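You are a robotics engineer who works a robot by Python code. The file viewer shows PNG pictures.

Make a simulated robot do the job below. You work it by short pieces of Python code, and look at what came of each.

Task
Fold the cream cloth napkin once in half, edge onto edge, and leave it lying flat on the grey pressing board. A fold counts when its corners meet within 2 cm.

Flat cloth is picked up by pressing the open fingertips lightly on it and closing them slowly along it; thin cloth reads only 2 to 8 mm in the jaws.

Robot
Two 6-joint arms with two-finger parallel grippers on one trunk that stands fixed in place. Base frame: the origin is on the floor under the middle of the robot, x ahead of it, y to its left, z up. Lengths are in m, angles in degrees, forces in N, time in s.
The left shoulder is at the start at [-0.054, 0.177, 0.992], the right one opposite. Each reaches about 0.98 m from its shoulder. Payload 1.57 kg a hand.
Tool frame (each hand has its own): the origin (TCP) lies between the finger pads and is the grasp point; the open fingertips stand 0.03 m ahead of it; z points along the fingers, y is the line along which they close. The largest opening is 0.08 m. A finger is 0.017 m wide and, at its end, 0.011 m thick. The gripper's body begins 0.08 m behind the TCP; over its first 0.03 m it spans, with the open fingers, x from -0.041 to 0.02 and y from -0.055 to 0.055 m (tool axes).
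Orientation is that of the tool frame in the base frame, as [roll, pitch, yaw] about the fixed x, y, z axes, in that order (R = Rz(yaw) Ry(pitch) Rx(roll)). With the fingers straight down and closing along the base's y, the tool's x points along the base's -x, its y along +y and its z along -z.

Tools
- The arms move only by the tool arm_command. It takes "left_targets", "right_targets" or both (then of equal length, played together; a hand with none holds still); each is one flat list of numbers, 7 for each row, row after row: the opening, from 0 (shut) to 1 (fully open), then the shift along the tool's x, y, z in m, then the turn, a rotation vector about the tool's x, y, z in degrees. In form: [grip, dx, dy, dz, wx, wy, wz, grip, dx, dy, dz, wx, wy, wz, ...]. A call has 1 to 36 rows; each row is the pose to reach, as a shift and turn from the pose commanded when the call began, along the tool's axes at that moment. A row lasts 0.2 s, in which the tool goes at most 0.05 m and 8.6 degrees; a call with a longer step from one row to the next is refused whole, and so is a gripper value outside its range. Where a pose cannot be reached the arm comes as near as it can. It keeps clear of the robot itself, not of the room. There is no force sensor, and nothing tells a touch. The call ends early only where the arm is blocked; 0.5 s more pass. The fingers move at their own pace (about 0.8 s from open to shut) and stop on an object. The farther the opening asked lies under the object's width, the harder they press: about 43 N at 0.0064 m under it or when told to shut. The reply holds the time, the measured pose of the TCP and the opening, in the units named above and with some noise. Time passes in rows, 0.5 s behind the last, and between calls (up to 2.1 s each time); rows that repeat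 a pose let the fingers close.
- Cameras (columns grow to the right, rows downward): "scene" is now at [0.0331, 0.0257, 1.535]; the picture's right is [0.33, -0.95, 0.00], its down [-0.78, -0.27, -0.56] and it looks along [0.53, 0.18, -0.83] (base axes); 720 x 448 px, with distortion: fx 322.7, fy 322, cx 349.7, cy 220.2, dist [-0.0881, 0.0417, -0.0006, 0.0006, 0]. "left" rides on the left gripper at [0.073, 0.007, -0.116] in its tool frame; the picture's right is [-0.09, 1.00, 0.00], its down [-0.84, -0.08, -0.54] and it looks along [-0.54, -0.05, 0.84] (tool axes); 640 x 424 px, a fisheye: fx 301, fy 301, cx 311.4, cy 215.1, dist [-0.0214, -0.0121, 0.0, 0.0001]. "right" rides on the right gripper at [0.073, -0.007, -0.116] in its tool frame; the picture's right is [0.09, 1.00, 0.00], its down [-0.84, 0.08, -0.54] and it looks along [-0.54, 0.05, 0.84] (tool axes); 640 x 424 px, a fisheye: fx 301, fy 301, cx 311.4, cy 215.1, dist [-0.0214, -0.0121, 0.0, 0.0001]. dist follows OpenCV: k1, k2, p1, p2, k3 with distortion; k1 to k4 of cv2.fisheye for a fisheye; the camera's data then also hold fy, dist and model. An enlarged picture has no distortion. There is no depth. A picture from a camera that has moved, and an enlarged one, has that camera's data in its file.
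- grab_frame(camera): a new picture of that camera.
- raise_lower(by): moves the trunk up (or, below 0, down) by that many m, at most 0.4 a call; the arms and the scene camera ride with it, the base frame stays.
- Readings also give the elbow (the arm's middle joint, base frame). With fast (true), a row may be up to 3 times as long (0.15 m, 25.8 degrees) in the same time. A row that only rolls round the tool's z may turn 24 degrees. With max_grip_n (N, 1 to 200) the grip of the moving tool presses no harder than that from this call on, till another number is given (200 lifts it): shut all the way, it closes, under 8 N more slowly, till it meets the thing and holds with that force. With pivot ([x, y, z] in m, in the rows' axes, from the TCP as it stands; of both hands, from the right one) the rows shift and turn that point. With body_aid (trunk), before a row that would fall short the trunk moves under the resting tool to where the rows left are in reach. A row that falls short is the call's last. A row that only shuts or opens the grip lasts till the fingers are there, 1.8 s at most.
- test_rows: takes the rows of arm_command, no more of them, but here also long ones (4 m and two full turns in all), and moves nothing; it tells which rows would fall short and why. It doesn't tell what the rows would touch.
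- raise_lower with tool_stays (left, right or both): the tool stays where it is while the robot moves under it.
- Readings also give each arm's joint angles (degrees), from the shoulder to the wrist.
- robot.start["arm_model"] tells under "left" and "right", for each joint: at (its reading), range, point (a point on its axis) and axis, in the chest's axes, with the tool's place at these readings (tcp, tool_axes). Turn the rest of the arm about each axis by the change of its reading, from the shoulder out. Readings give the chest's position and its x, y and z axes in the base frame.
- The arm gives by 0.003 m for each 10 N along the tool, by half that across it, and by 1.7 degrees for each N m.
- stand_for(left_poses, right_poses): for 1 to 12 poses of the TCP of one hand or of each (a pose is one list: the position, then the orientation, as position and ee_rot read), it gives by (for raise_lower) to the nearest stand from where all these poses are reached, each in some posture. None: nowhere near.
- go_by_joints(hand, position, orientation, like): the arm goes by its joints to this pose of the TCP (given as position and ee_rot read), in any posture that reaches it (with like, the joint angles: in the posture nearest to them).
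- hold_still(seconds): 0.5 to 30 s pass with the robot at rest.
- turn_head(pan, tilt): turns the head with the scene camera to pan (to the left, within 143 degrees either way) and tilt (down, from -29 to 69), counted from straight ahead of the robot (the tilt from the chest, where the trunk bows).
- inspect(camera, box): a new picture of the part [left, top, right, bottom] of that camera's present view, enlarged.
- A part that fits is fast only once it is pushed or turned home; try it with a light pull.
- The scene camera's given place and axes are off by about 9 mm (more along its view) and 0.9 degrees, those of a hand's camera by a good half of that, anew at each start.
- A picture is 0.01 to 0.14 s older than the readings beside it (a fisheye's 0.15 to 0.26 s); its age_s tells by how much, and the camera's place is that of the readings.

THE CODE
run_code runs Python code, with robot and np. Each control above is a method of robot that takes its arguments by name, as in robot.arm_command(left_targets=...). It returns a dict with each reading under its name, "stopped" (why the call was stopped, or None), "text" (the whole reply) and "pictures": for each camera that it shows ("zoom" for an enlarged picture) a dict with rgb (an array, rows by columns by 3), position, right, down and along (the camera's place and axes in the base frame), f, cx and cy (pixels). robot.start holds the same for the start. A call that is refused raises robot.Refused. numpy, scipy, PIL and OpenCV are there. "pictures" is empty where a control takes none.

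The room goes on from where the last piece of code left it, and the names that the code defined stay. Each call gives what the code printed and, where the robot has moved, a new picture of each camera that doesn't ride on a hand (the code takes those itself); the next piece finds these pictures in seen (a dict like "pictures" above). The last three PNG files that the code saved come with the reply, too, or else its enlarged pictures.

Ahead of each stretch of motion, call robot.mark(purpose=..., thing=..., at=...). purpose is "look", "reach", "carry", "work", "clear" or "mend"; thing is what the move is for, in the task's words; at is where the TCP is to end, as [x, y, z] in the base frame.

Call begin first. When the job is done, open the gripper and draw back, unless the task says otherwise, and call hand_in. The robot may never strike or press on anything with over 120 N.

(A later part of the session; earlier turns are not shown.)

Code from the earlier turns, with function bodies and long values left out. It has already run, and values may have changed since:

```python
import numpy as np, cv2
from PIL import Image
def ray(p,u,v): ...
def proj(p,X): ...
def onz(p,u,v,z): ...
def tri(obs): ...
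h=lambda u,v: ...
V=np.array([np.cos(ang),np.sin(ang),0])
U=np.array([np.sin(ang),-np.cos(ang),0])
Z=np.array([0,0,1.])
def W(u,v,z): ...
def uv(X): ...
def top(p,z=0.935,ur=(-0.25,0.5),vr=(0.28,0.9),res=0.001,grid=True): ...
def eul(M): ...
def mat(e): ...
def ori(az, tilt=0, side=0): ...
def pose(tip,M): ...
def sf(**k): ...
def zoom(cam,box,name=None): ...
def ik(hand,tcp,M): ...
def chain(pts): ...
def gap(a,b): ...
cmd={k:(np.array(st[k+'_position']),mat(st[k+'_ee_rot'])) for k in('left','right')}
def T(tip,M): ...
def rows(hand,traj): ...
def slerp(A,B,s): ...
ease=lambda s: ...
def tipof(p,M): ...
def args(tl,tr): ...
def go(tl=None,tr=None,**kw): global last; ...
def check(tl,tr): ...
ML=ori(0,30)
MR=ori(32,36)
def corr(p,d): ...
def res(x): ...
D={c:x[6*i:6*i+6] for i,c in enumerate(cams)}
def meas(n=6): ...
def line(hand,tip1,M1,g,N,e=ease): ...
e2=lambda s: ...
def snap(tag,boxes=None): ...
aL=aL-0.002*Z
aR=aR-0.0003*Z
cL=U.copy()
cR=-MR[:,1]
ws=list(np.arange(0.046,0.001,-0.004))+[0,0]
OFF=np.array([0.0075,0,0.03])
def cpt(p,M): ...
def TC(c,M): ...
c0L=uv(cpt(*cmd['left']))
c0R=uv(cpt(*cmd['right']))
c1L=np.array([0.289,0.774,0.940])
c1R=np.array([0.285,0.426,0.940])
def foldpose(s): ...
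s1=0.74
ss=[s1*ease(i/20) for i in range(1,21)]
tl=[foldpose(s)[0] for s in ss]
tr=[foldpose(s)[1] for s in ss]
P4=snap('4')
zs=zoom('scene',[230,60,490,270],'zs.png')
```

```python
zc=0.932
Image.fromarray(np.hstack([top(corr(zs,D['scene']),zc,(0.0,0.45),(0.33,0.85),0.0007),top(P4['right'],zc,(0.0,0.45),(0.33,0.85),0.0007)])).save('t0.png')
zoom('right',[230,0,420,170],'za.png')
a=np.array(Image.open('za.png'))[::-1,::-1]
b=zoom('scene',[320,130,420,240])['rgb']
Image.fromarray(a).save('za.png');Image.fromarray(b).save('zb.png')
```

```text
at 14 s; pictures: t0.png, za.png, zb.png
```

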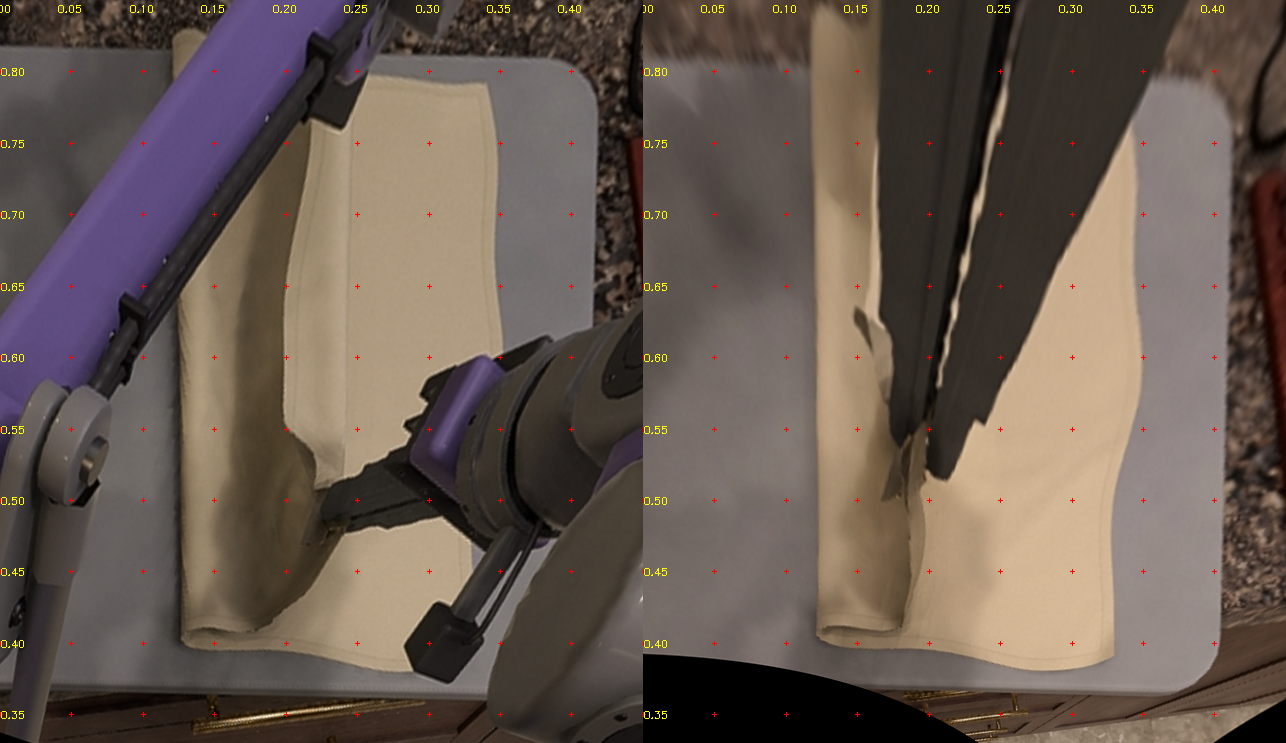

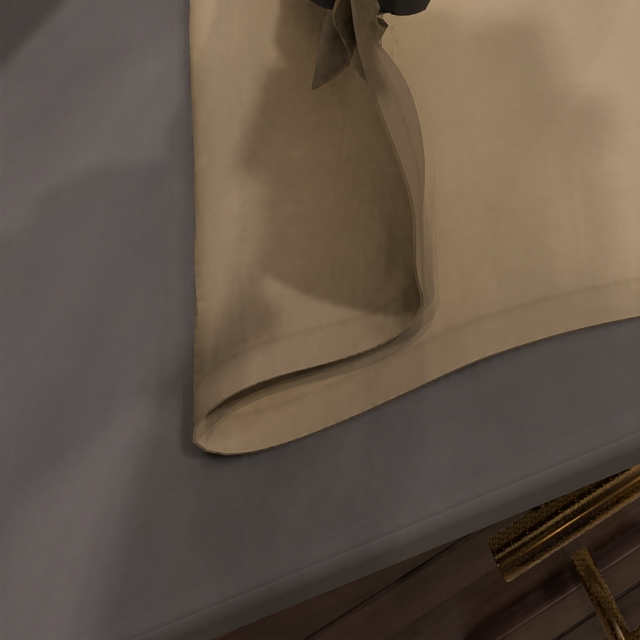

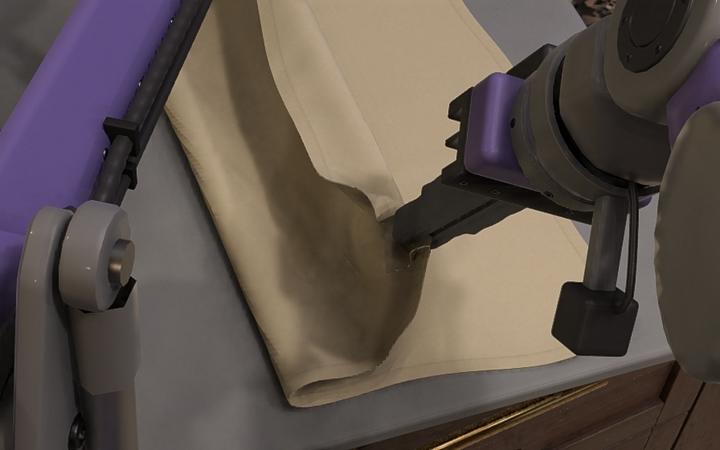

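```python
c1L=np.array([0.290,0.773,0.9395]);c1R=np.array([0.285,0.426,0.942])
ss=[s1+(1-s1)*ease(i/11) for i in range(1,12)]
tl=[foldpose(s)[0] for s in ss];tr=[foldpose(s)[1] for s in ss]
print(robot.test_rows(**args(tl,tr))['text'])
robot.mark(purpose='work',thing='cream cloth napkin, fold left edge onto right edge',at=[float(x) for x in tl[-1][1]])
go(tl,tr)
P5=snap('5')
zs=zoom('scene',[290,70,470,250],'zs.png')
```

```text
every row is in reach
left tip [0.2896 0.7784 0.9468] err(mm) [-1.2 -0.1  1.9] rot err [ 0.09 -0.4  -0.21] w 0.0052
right tip [0.2866 0.4311 0.9456] err(mm) [-2.  -0.9  1.1] rot err [ 0.2   0.12 -0.26] w 0.002
stopped None t 16.3 chest [-0.0838, 0.0008, 0.9962]
at 17 s; pictures: scene, h5.png, z5.png, zs.png
```

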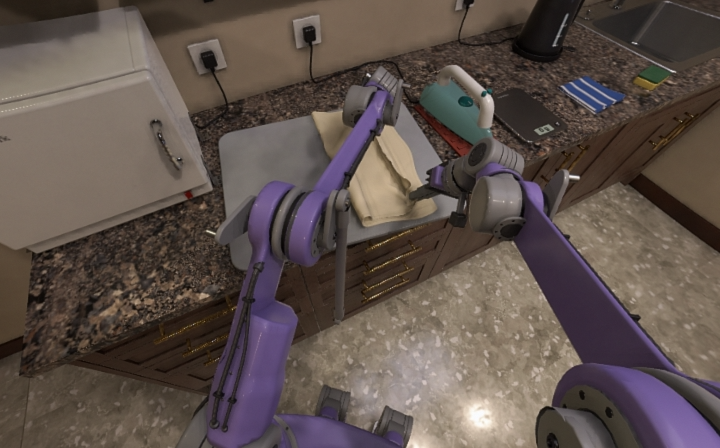

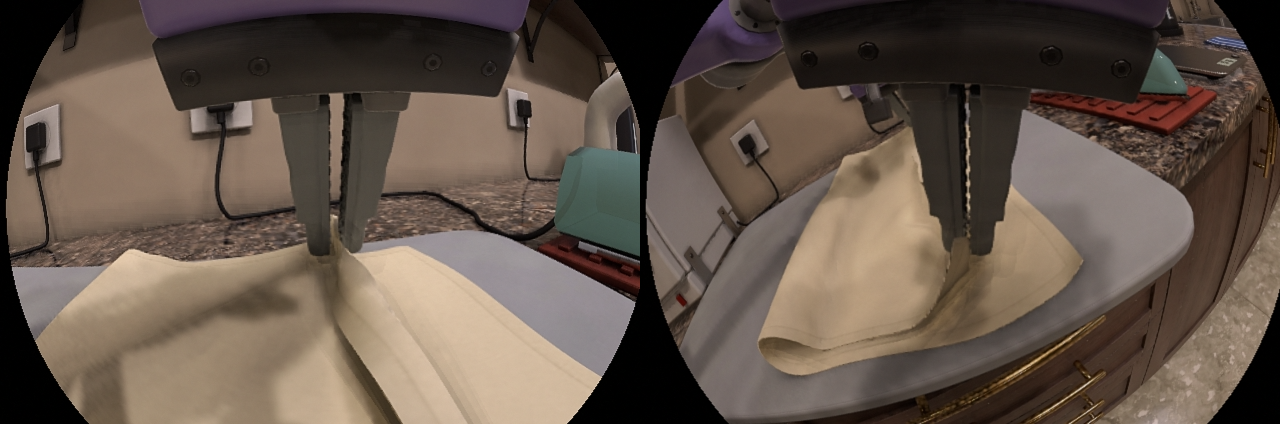

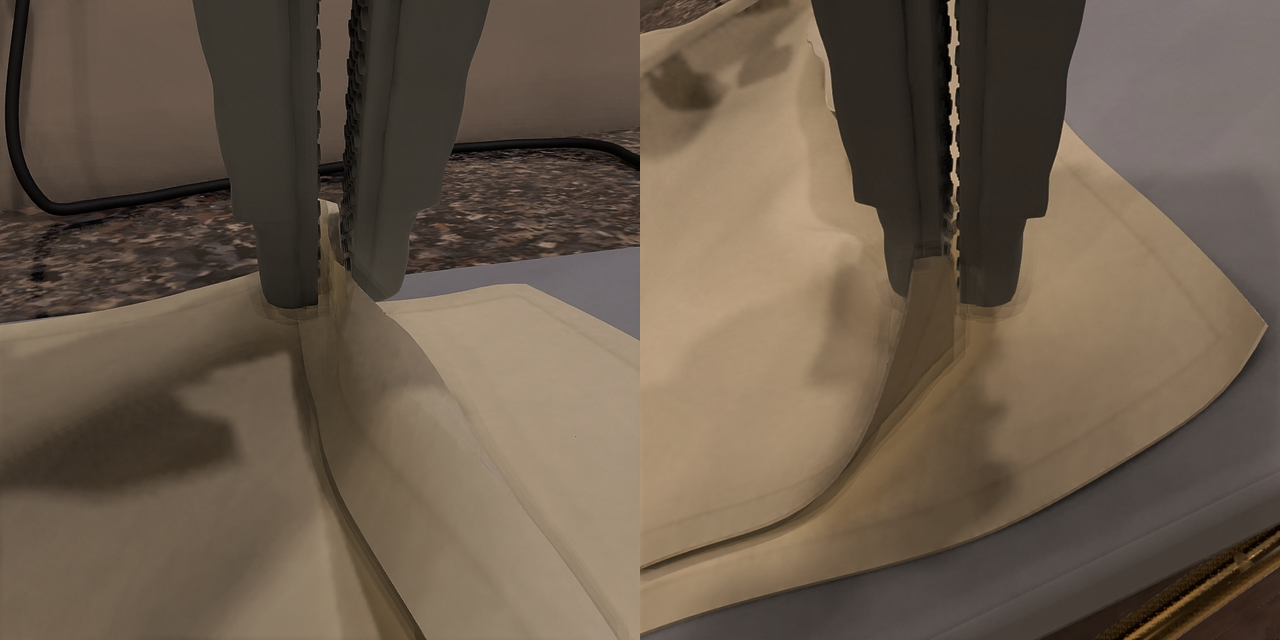

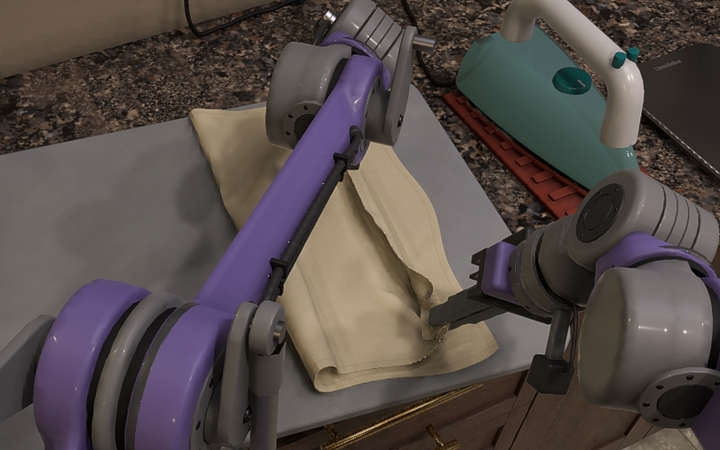

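```python
Image.fromarray(np.hstack([top(corr(zs,D['scene']),zc,(0.05,0.45),(0.33,0.85),0.0007),top(P5['right'],zc,(0.05,0.45),(0.33,0.85),0.0007),top(P5['left'],zc,(0.05,0.45),(0.33,0.85),0.0007)])).save('t0.png')
a=zoom('right',[270,30,540,260])['rgb'][::-1,::-1]
b=zoom('scene',[385,165,445,225])['rgb']
Image.fromarray(a).save('za.png');Image.fromarray(b).save('zb.png')
```

```text
at 17 s; pictures: t0.png, za.png, zb.png
```

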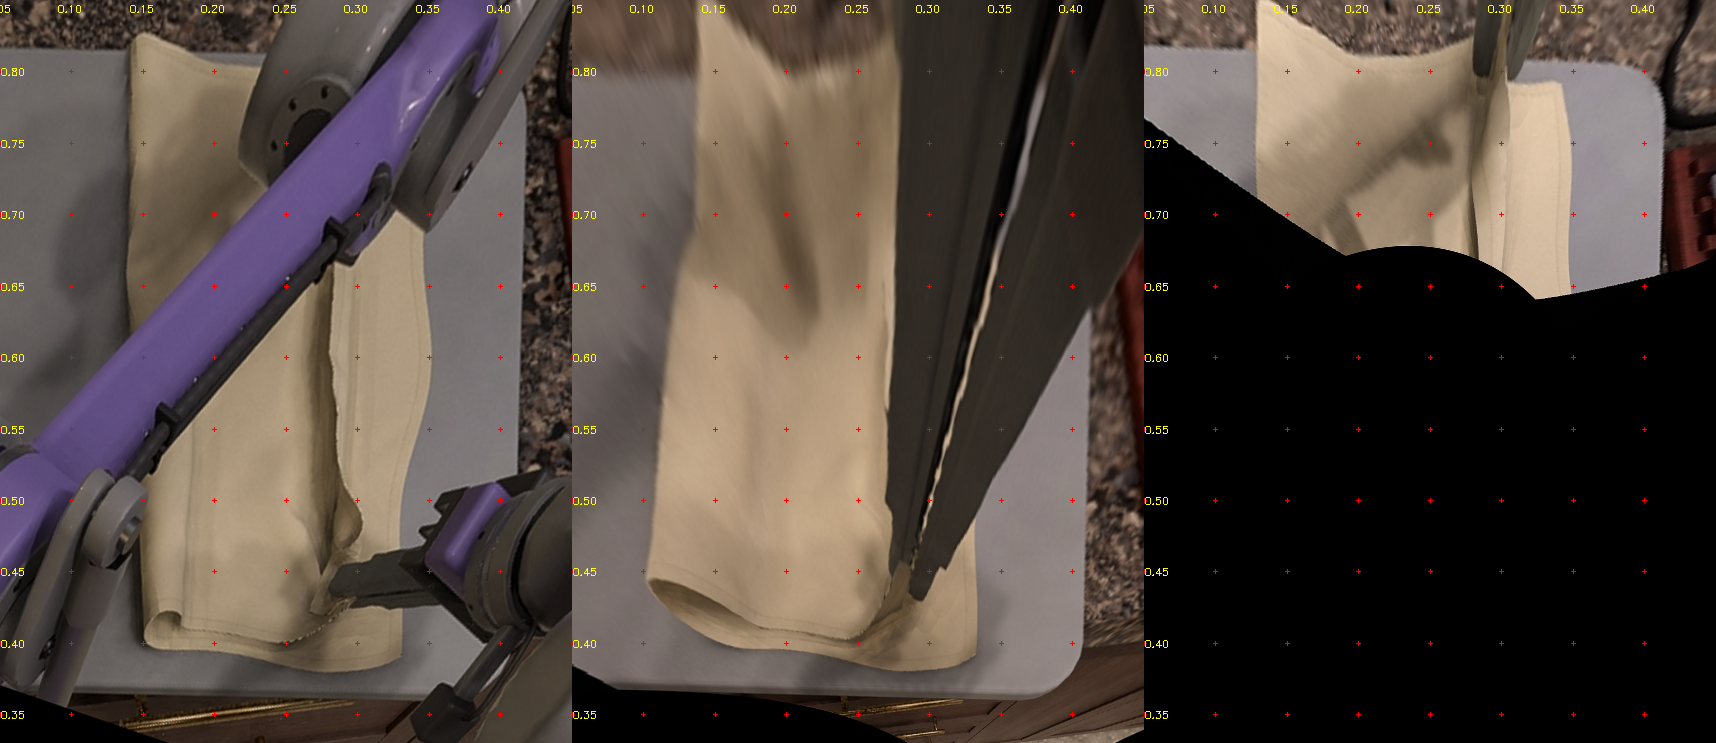

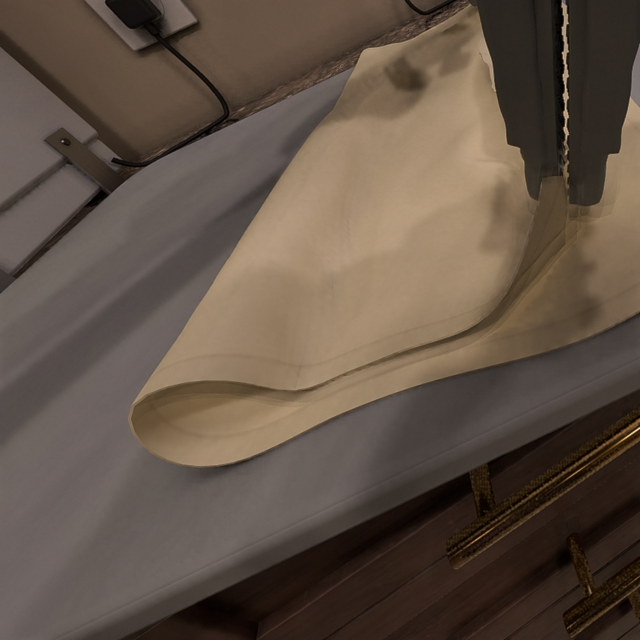

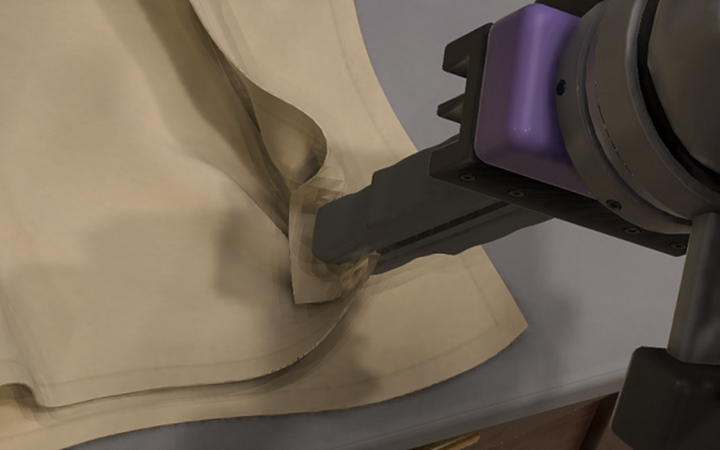

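```python
zA=corr(zoom('right',[270,30,540,260]),D['right'])
zB=corr(zoom('scene',[360,185,445,238]),D['scene'])
Image.fromarray(zB['rgb']).resize((1440,898),Image.LANCZOS).save('zb.png');print(zB['rgb'].shape)
Image.fromarray(zA['rgb'][::-1,::-1]).resize((1280,1280),Image.LANCZOS).save('za.png')
```

```text
(450, 720, 3)
at 17 s; pictures: zb.png, za.png
```

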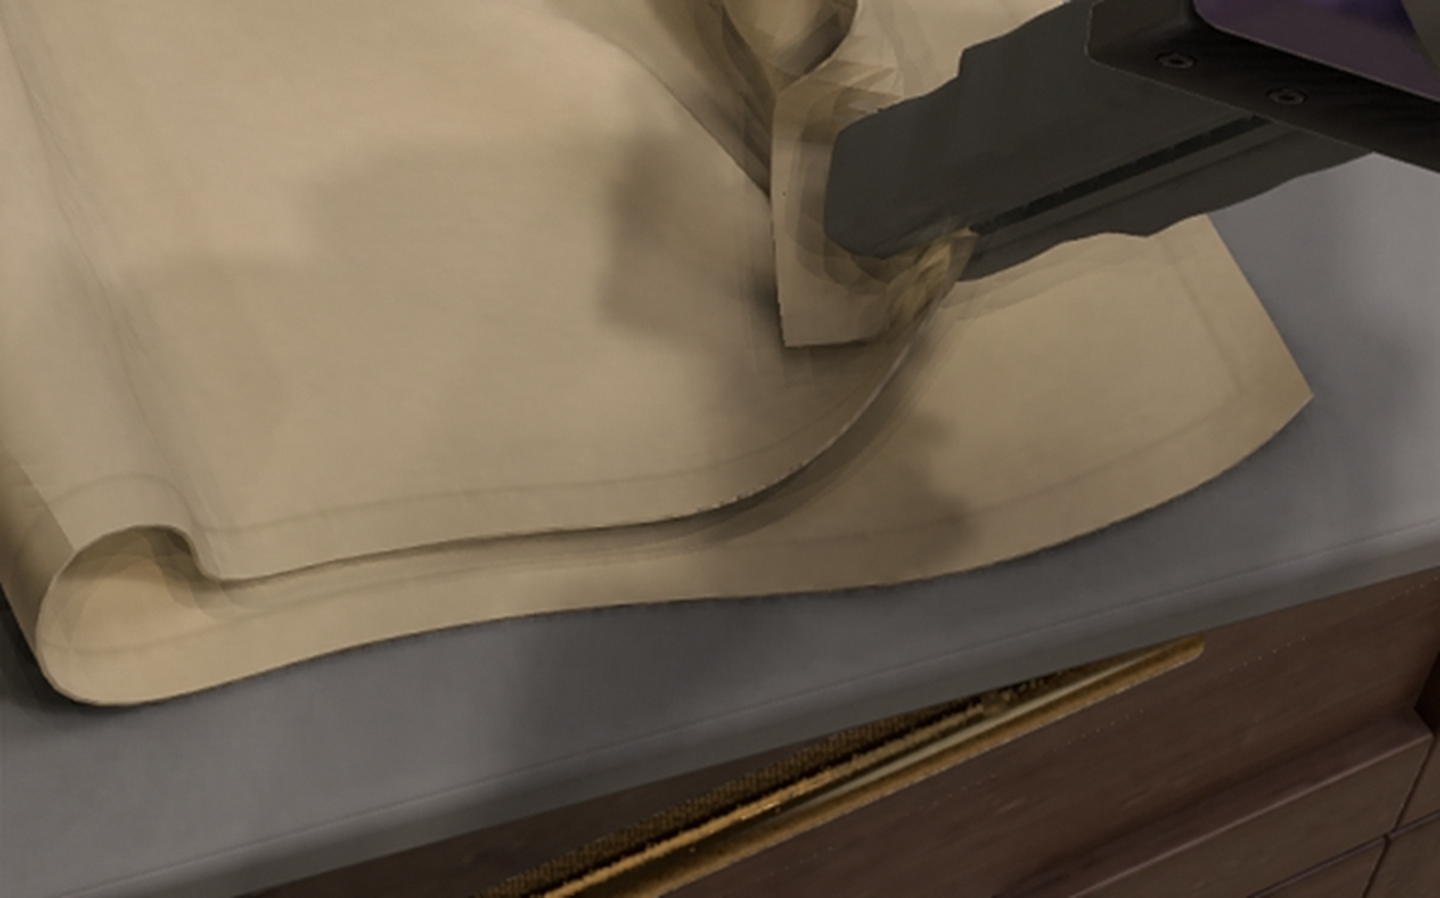

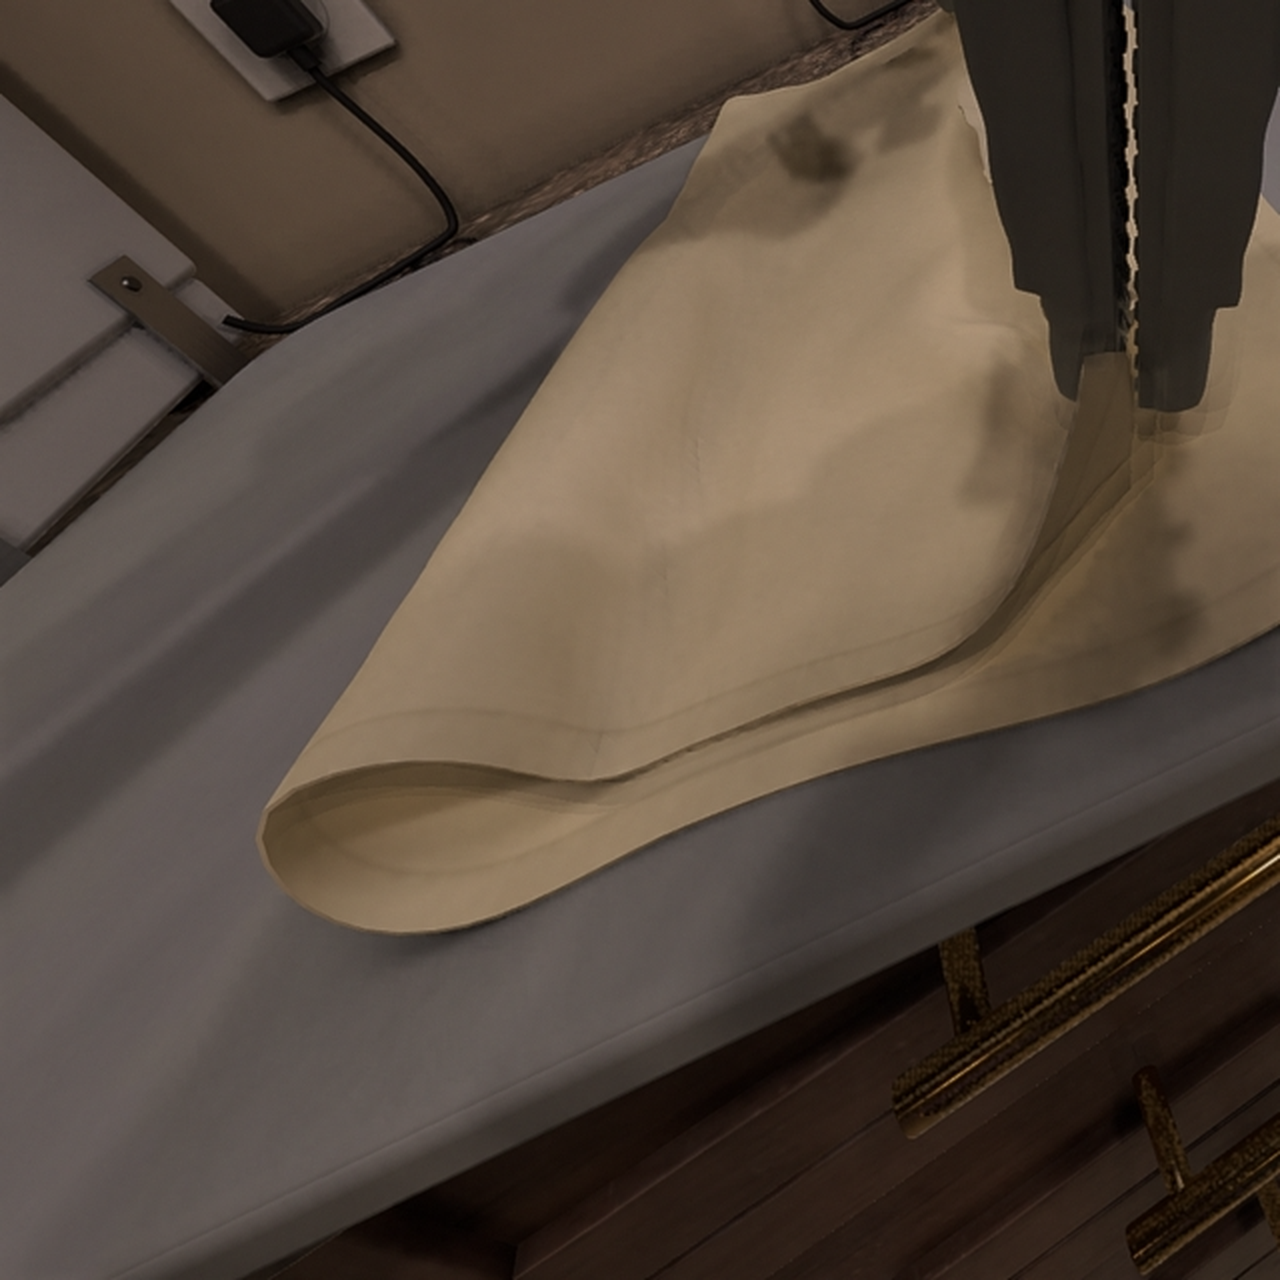

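```python
from scipy.interpolate import splprep,splev
B=np.array([(1311,398),(1240,455),(1140,512),(1020,562),(900,585),(720,598),(560,610),(420,633),(280,668),(180,696),(110,705),(65,692),(42,660),(38,620),(50,580),(75,552),(110,533),(150,526),(182,531),(195,555),(205,573),(235,579),(320,566),(450,545),(600,527),(700,512),(770,487),(830,442),(880,385),(925,315),(965,250)],float)
A=np.array([(1279,627),(1190,672),(1060,708),(920,745),(800,785),(690,825),(600,872),(510,912),(440,932),(380,932),(320,912),(280,882),(260,845),(267,812),(305,785),(360,767),(420,760),(490,767),(550,778),(600,779),(660,757),(750,720),(850,687),(930,660),(985,622),(1025,565),(1055,480),(1075,400),(1086,355)],float)
B=np.stack([(B[:,0]-0.5)/2,(B[:,1]-0.5)*450/898],1);A=639-(A-0.5)/2
def dense(Q,n):
    tck,_=splprep(Q.T,s=0,k=2);return np.array(splev(np.linspace(0,1,n),tck)).T
A2=dense(A,120);B2=dense(B,500)
RA=[ray(zA,*q) for q in A2];RB=[ray(zB,*q) for q in B2]
oA,oB=RA[0][0],RB[0][0];dA=np.array([r[1] for r in RA]);dB=np.array([r[1] for r in RB])
n=np.cross(dA[:,None],dB[None]);n/=np.linalg.norm(n,axis=2,keepdims=True);E=np.abs(n@(oB-oA))
cost=np.zeros_like(E);bk=np.zeros(E.shape,int);cost[0]=E[0]**2
for i in range(1,len(A2)):
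    for j in range(len(B2)):
        lo=max(0,j-12);c=cost[i-1,lo:j+1]+1e-8*(j-np.arange(lo,j+1)-3)**2;k=c.argmin();cost[i,j]=E[i,j]**2+c[k];bk[i,j]=lo+k
j=cost[-1].argmin();js=[j]
for i in range(len(A2)-1,0,-1): j=bk[i,j];js.append(j)
js=js[::-1]
for i in range(0,120,4):
    X,e=tri([(zA,*A2[i]),(zB,*B2[js[i]])]);print(i,uv(X),e)
print('NR',uv(onz(zB,*B[0],zc)))
print('lower hem from scene',[uv(onz(zB,*q,zc))[:2].tolist() for q in B[:11]])
print('upper hem from scene',[uv(onz(zB,*q,zc+0.004))[:2].tolist() for q in B[21:28]])
print('corner tip',uv(onz(zB,393,173,zc+0.01)))
print(uv(zA['position']))
```

```text
0 [0.2899 0.3749 0.9405] [0.0, 0.0]
4 [0.2811 0.3714 0.9452] [0.0001, 0.0001]
8 [0.2738 0.3666 0.9532] [0.0, 0.0]
12 [0.2683 0.3609 0.9634] [0.0, 0.0]
16 [0.2641 0.3559 0.9723] [0.0, 0.0]
20 [0.2604 0.3521 0.9788] [0.0, 0.0]
24 [0.2565 0.3498 0.983 ] [0.0, 0.0]
28 [0.25   0.3511 0.9821] [0.0003, 0.0003]
32 [0.2297 0.3675 0.9643] [0.0004, 0.0004]
36 [0.2061 0.3839 0.9468] [0.0002, 0.0002]
40 [0.1889 0.3908 0.9384] [0.0, 0.0]
44 [0.1787 0.3911 0.9386] [0.0001, 0.0001]
48 [0.1543 0.4025 0.9279] [0.0004, 0.0004]
52 [0.1502 0.4014 0.9367] [0.0001, 0.0001]
56 [0.1486 0.4015 0.9472] [0.0002, 0.0002]
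60 [0.1522 0.4026 0.9594] [0.0001, 0.0001]
64 [0.1638 0.4012 0.9658] [0.0007, 0.0007]
68 [0.1665 0.4055 0.9599] [0.0015, 0.0015]
72 [0.1687 0.4103 0.9515] [0.001, 0.001]
76 [0.1735 0.4119 0.943 ] [0.0, 0.0]
80 [0.1769 0.4144 0.9317] [0.0003, 0.0003]
84 [0.2013 0.3994 0.944 ] [0.0001, 0.0001]
88 [0.2175 0.3921 0.9504] [0.0, 0.0]
92 [0.2292 0.3885 0.9524] [0.0, 0.0]
96 [0.2373 0.3898 0.9489] [0.0, 0.0]
100 [0.245  0.393  0.9438] [0.0, 0.0]
104 [0.2546 0.395  0.9444] [0.0001, 0.0001]
108 [0.2633 0.3979 0.9487] [0.0001, 0.0001]
112 [0.2707 0.4015 0.9554] [0.0, 0.0]
116 [0.2775 0.4056 0.9622] [0.0001, 0.0001]
NR [0.3307 0.3904 0.932 ]
lower hem from scene [[0.3307, 0.3904], [0.3171, 0.3849], [0.2999, 0.3807], [0.281, 0.3785], [0.2642, 0.3803], [0.2406, 0.3862], [0.2196, 0.3914], [0.2005, 0.394], [0.1808, 0.3948], [0.1667, 0.395], [0.1575, 0.3966]]
upper hem from scene [[0.1792, 0.4077], [0.1906, 0.4059], [0.2083, 0.4035], [0.2285, 0.3997], [0.2421, 0.3976], [0.2527, 0.3983], [0.2635, 0.4025]]
corner tip [0.262  0.4155 0.942 ]
[0.2901 0.3017 1.0405]
at 17 s; pictures: none, as the robot has not moved
```

```python
def inner(p,M,w): return p+M@np.array([0.0075,w/2,0.03])
def TI(c,M,w): return (w/0.08,c-M@np.array([0.0075,w/2,0.03]),M)
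iL=inner(*cmd['left'],0.005);iR=inner(*cmd['right'],0.002);print(uv(iL),uv(iR))
dR=U*0.866-V*0.5
tl=[];tr=[];N=8
for i in range(1,N+1):
    s=i/N;e=ease(s)
    wl=0.005+0.035*s;wr=0.002+0.038*s
    tl.append(TI(iL+U*0.012*ease((s-0.25)/0.75)+Z*0.0015*min(1,2*s),ori(-8-12*e,44+1*e),wl))
    tr.append(TI(iR+dR*0.012*ease((s-0.25)/0.75)+Z*(0.002*np.sin(np.pi*s)),ori(-30,20,25*(1-min(1,s*1.33))),wr))
check(tl,tr)
t=robot.test_rows(**args(tl,tr))['text'];print(t)
if t.startswith('every row'):
    robot.mark(purpose='work',thing='cream cloth napkin, let the edge roll out onto the right edge',at=[float(x) for x in tl[-1][1]])
    go(tl,tr)
    P6=snap('6')
    zs=zoom('scene',[290,70,470,250],'zs.png')
```

```text
[0.2875 0.7733 0.9395] [0.2841 0.4263 0.9424]
[(0.201, 42, 92), (0.194, 42, 92), (0.188, 43, 91), (0.182, 44, 91), (0.175, 45, 90), (0.167, 45, 90), (0.171, 45, 90), (0.173, 44, 90)]
every row is in reach
left tip [0.3195 0.7721 0.9471] err(mm) [-0.6  0.6  0.8] rot err [-0.14 -0.1  -0.14] w 0.0403
right tip [0.3151 0.4162 0.9457] err(mm) [-0.2 -0.1  0.7] rot err [ 0.07  0.3  -0.09] w 0.0397
stopped None t 18.7 chest [-0.0838, 0.0007, 0.9962]
at 19 s; pictures: scene, h6.png, z6.png, zs.png
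```

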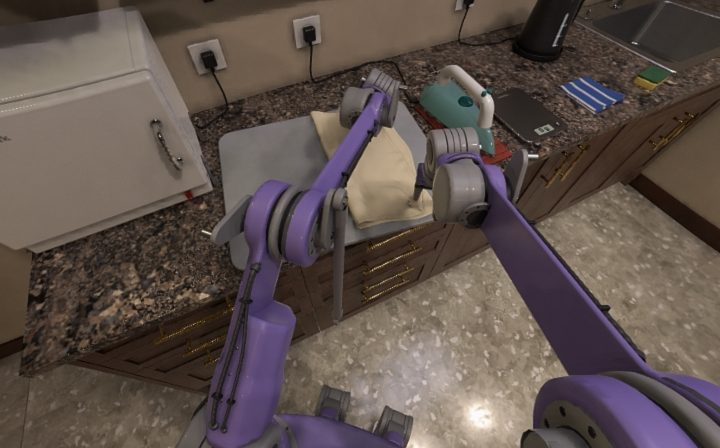

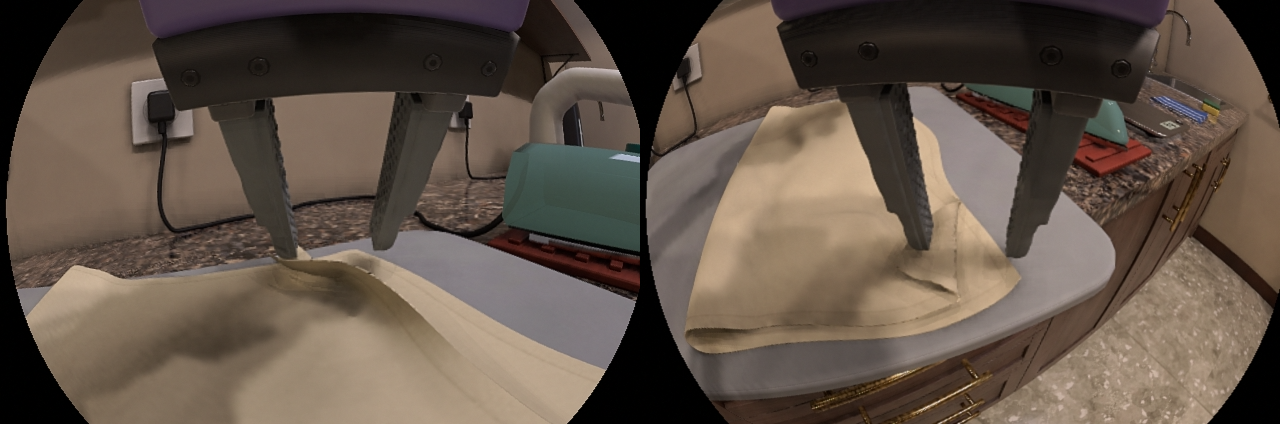

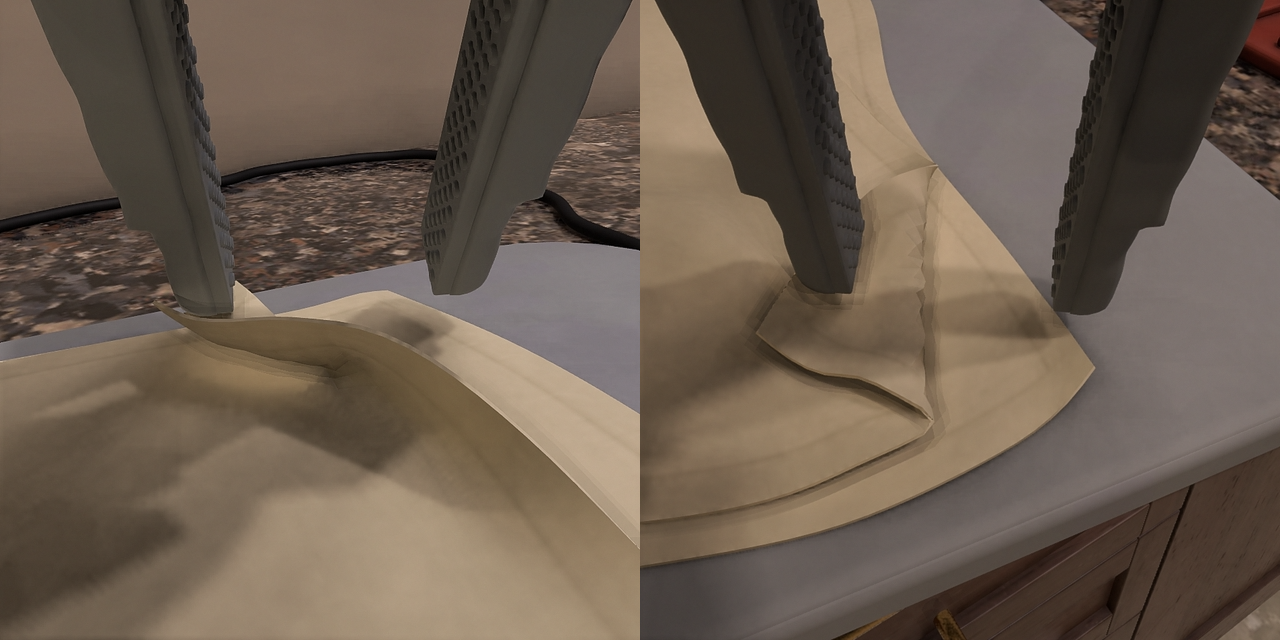

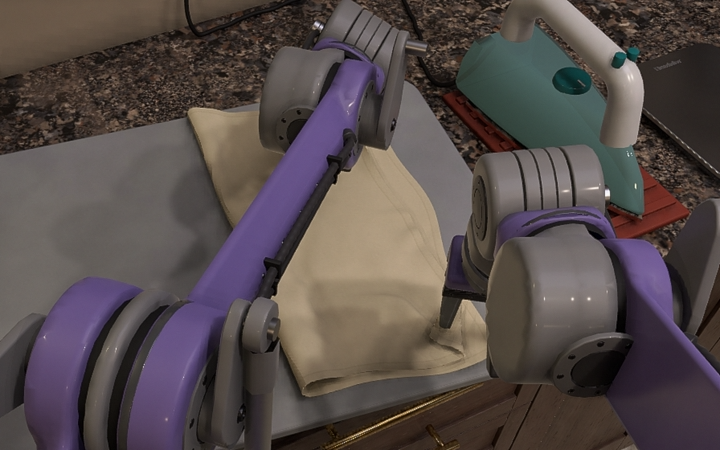

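```python
Image.fromarray(np.hstack([top(corr(zs,D['scene']),zc+0.002,(0.05,0.45),(0.33,0.85),0.0007),top(P6['right'],zc+0.002,(0.05,0.45),(0.33,0.85),0.0007),top(P6['left'],zc+0.002,(0.05,0.45),(0.33,0.85),0.0007)])).save('t0.png')
Image.fromarray(np.hstack([top(P6['zr'],zc+0.004,(0.23,0.37),(0.36,0.50),0.0002),top(P6['zl'],zc+0.004,(0.23,0.37),(0.70,0.84),0.0002)])).save('t1.png')
b=zoom('scene',[385,175,445,225])['rgb'];a=zoom('right',[330,260,440,360])['rgb'][::-1,::-1]
Image.fromarray(b).save('zb.png')
```

```text
at 19 s; pictures: t0.png, t1.png, zb.png
```

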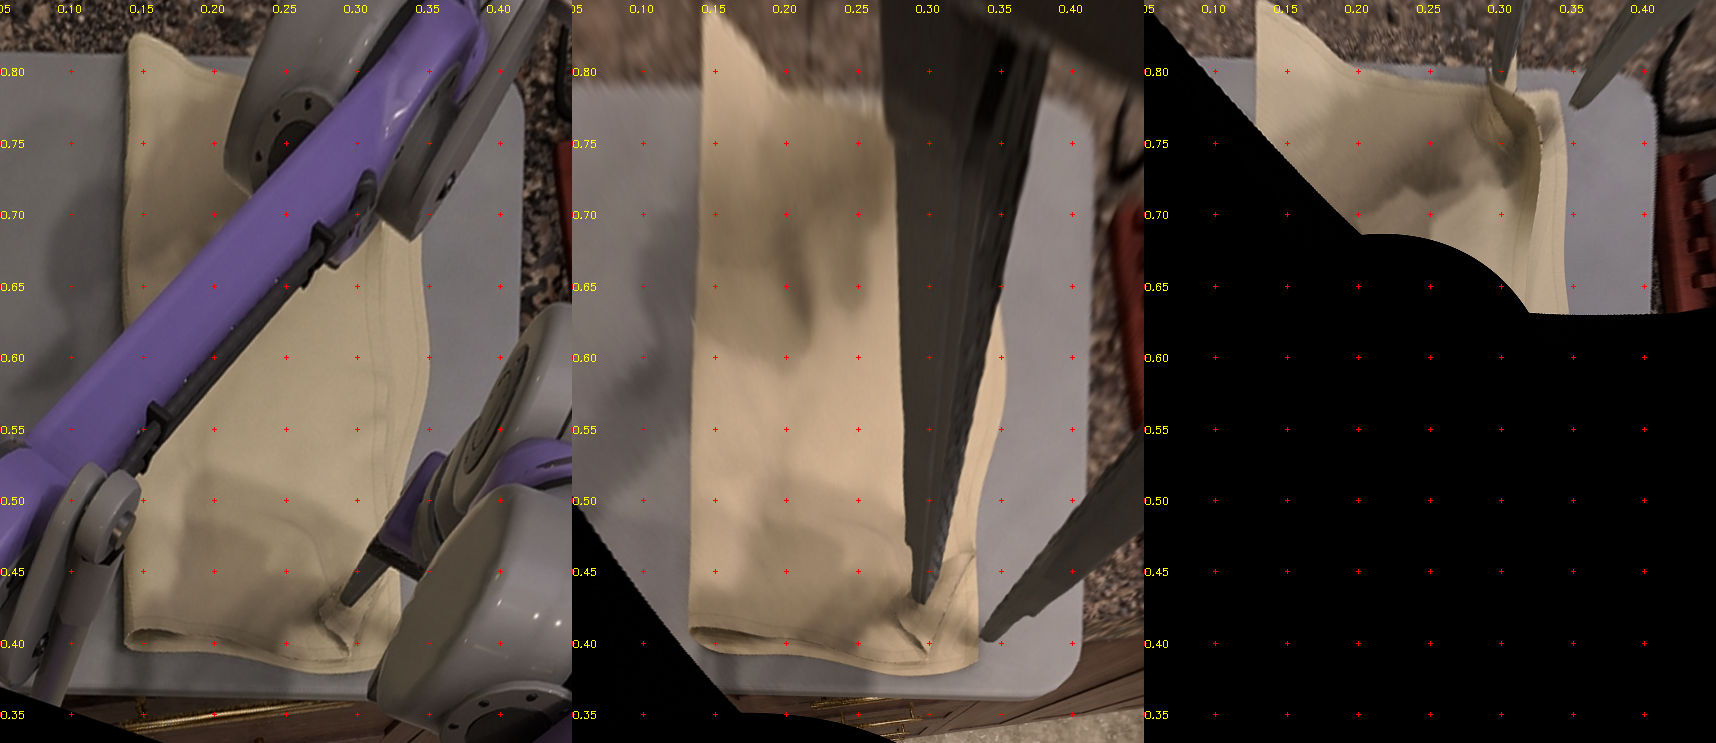

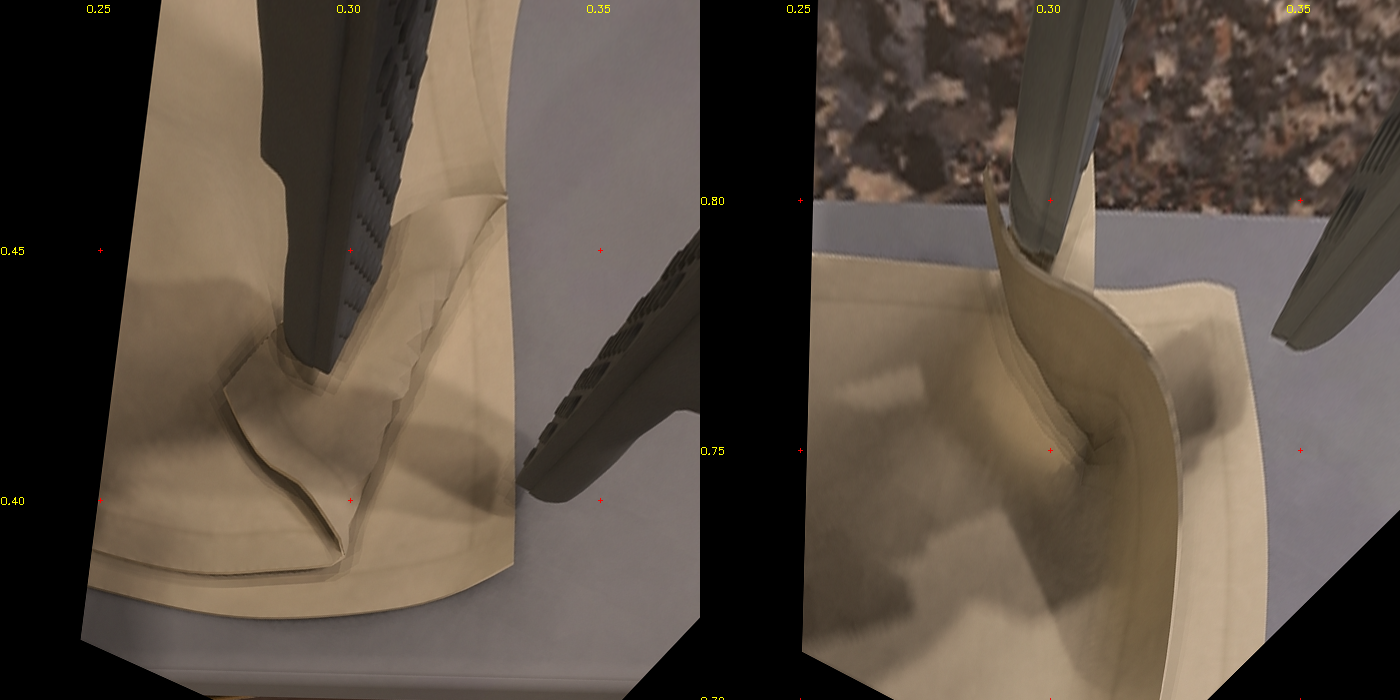

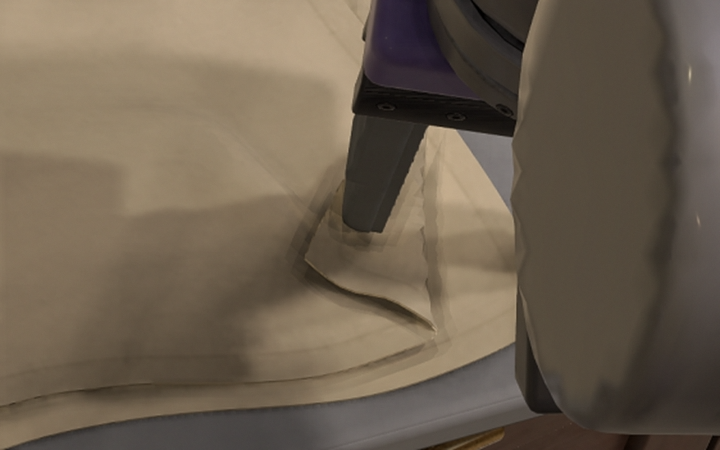

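```python
tL=tipof(*cmd['left']);tR=tipof(*cmd['right'])
tl=[];tr=[]
for dz,bk in [(0.010,0),(0.028,0.002),(0.045,0.008),(0.055,0.014)]:
    tl.append((0.5,*T(tL+Z*dz-(0.5*U+0.87*V)*bk,cmd['left'][1])))
    tr.append((0.5,*T(tR+Z*dz,cmd['right'][1])))
check(tl,tr)
t=robot.test_rows(**args(tl,tr))['text'];print(t)
if t.startswith('every row'):
    robot.mark(purpose='clear',thing='cream cloth napkin',at=[float(x) for x in tl[-1][1]])
    go(tl,tr)
    P7=snap('7')
    zs=zoom('scene',[290,70,470,250],'zs.png')
```

```text
[(0.173, 43, 89), (0.172, 42, 87), (0.172, 42, 85), (0.171, 43, 84)]
every row is in reach
left tip [0.313  0.7598 1.0022] err(mm) [-0.1  0.5  0.9] rot err [-0.14 -0.1  -0.14] w 0.0403
right tip [0.3152 0.4159 1.0002] err(mm) [-0.1 -0.4  0.2] rot err [ 0.07  0.3  -0.09] w 0.0397
stopped None t 20.0 chest [-0.0838, 0.0008, 0.9961]
at 20 s; pictures: scene, h7.png, z7.png, zs.png
```

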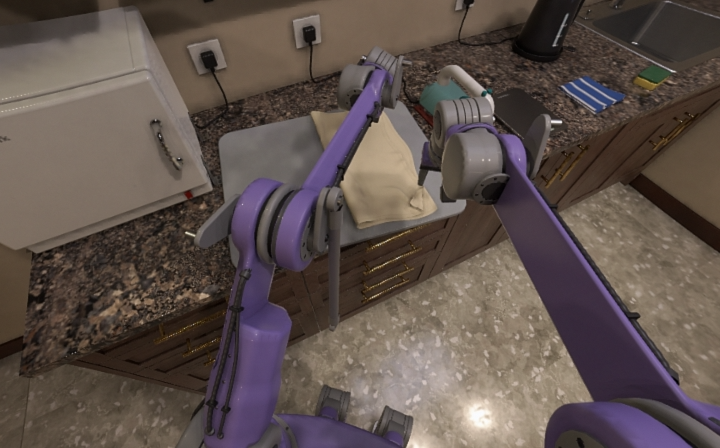

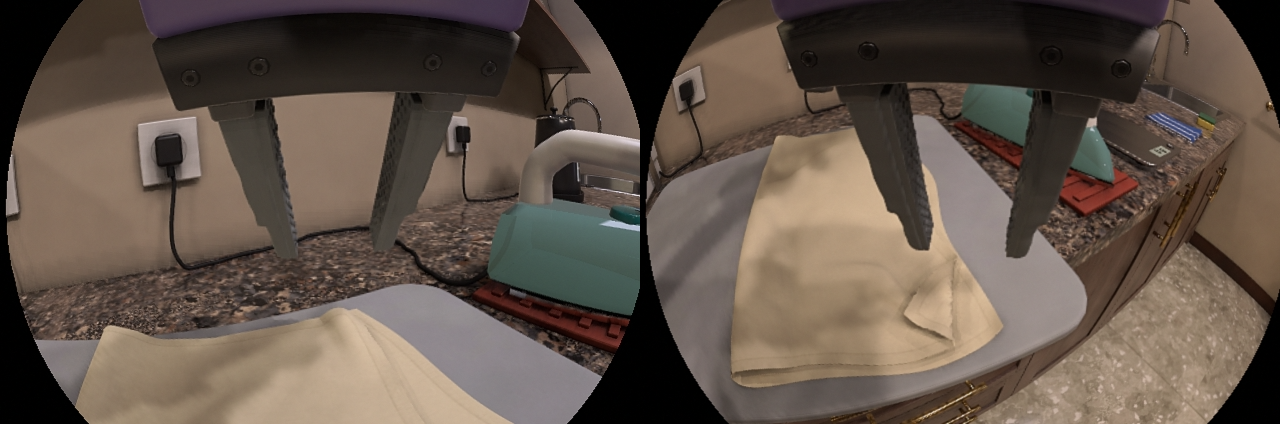

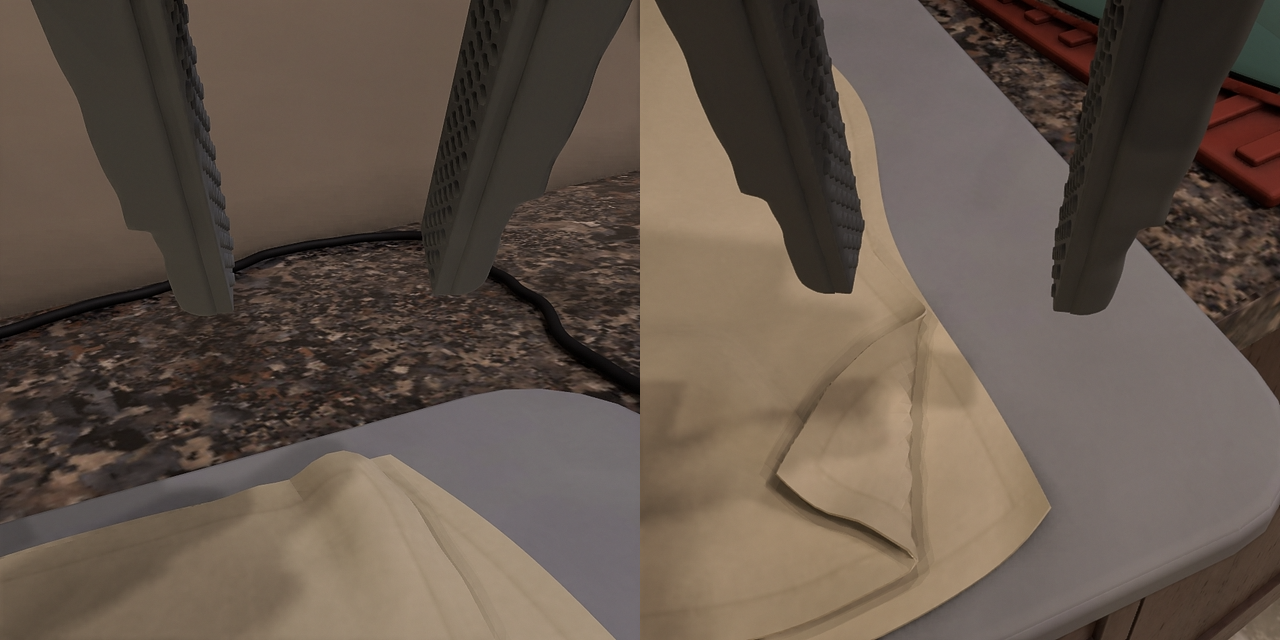

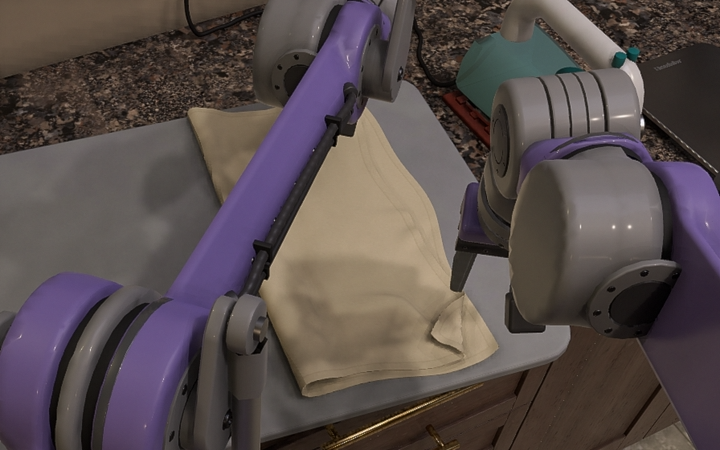

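```python
zA=corr(zoom('right',[290,55,410,175]),D['right'])
zB=corr(zoom('scene',[390,185,445,225]),D['scene'])
zC=corr(zoom('left',[240,60,350,140]),D['left'])
Image.fromarray(zA['rgb'][::-1,::-1]).resize((1280,1280),Image.LANCZOS).save('za.png')
Image.fromarray(zB['rgb']).save('zb.png');Image.fromarray(zC['rgb'][::-1,::-1]).save('zc.png');print(zA['rgb'].shape,zB['rgb'].shape,zC['rgb'].shape)
```

```text
(640, 640, 3) (450, 720, 3) (640, 640, 3)
at 20 s; pictures: za.png, zb.png, zc.png
```

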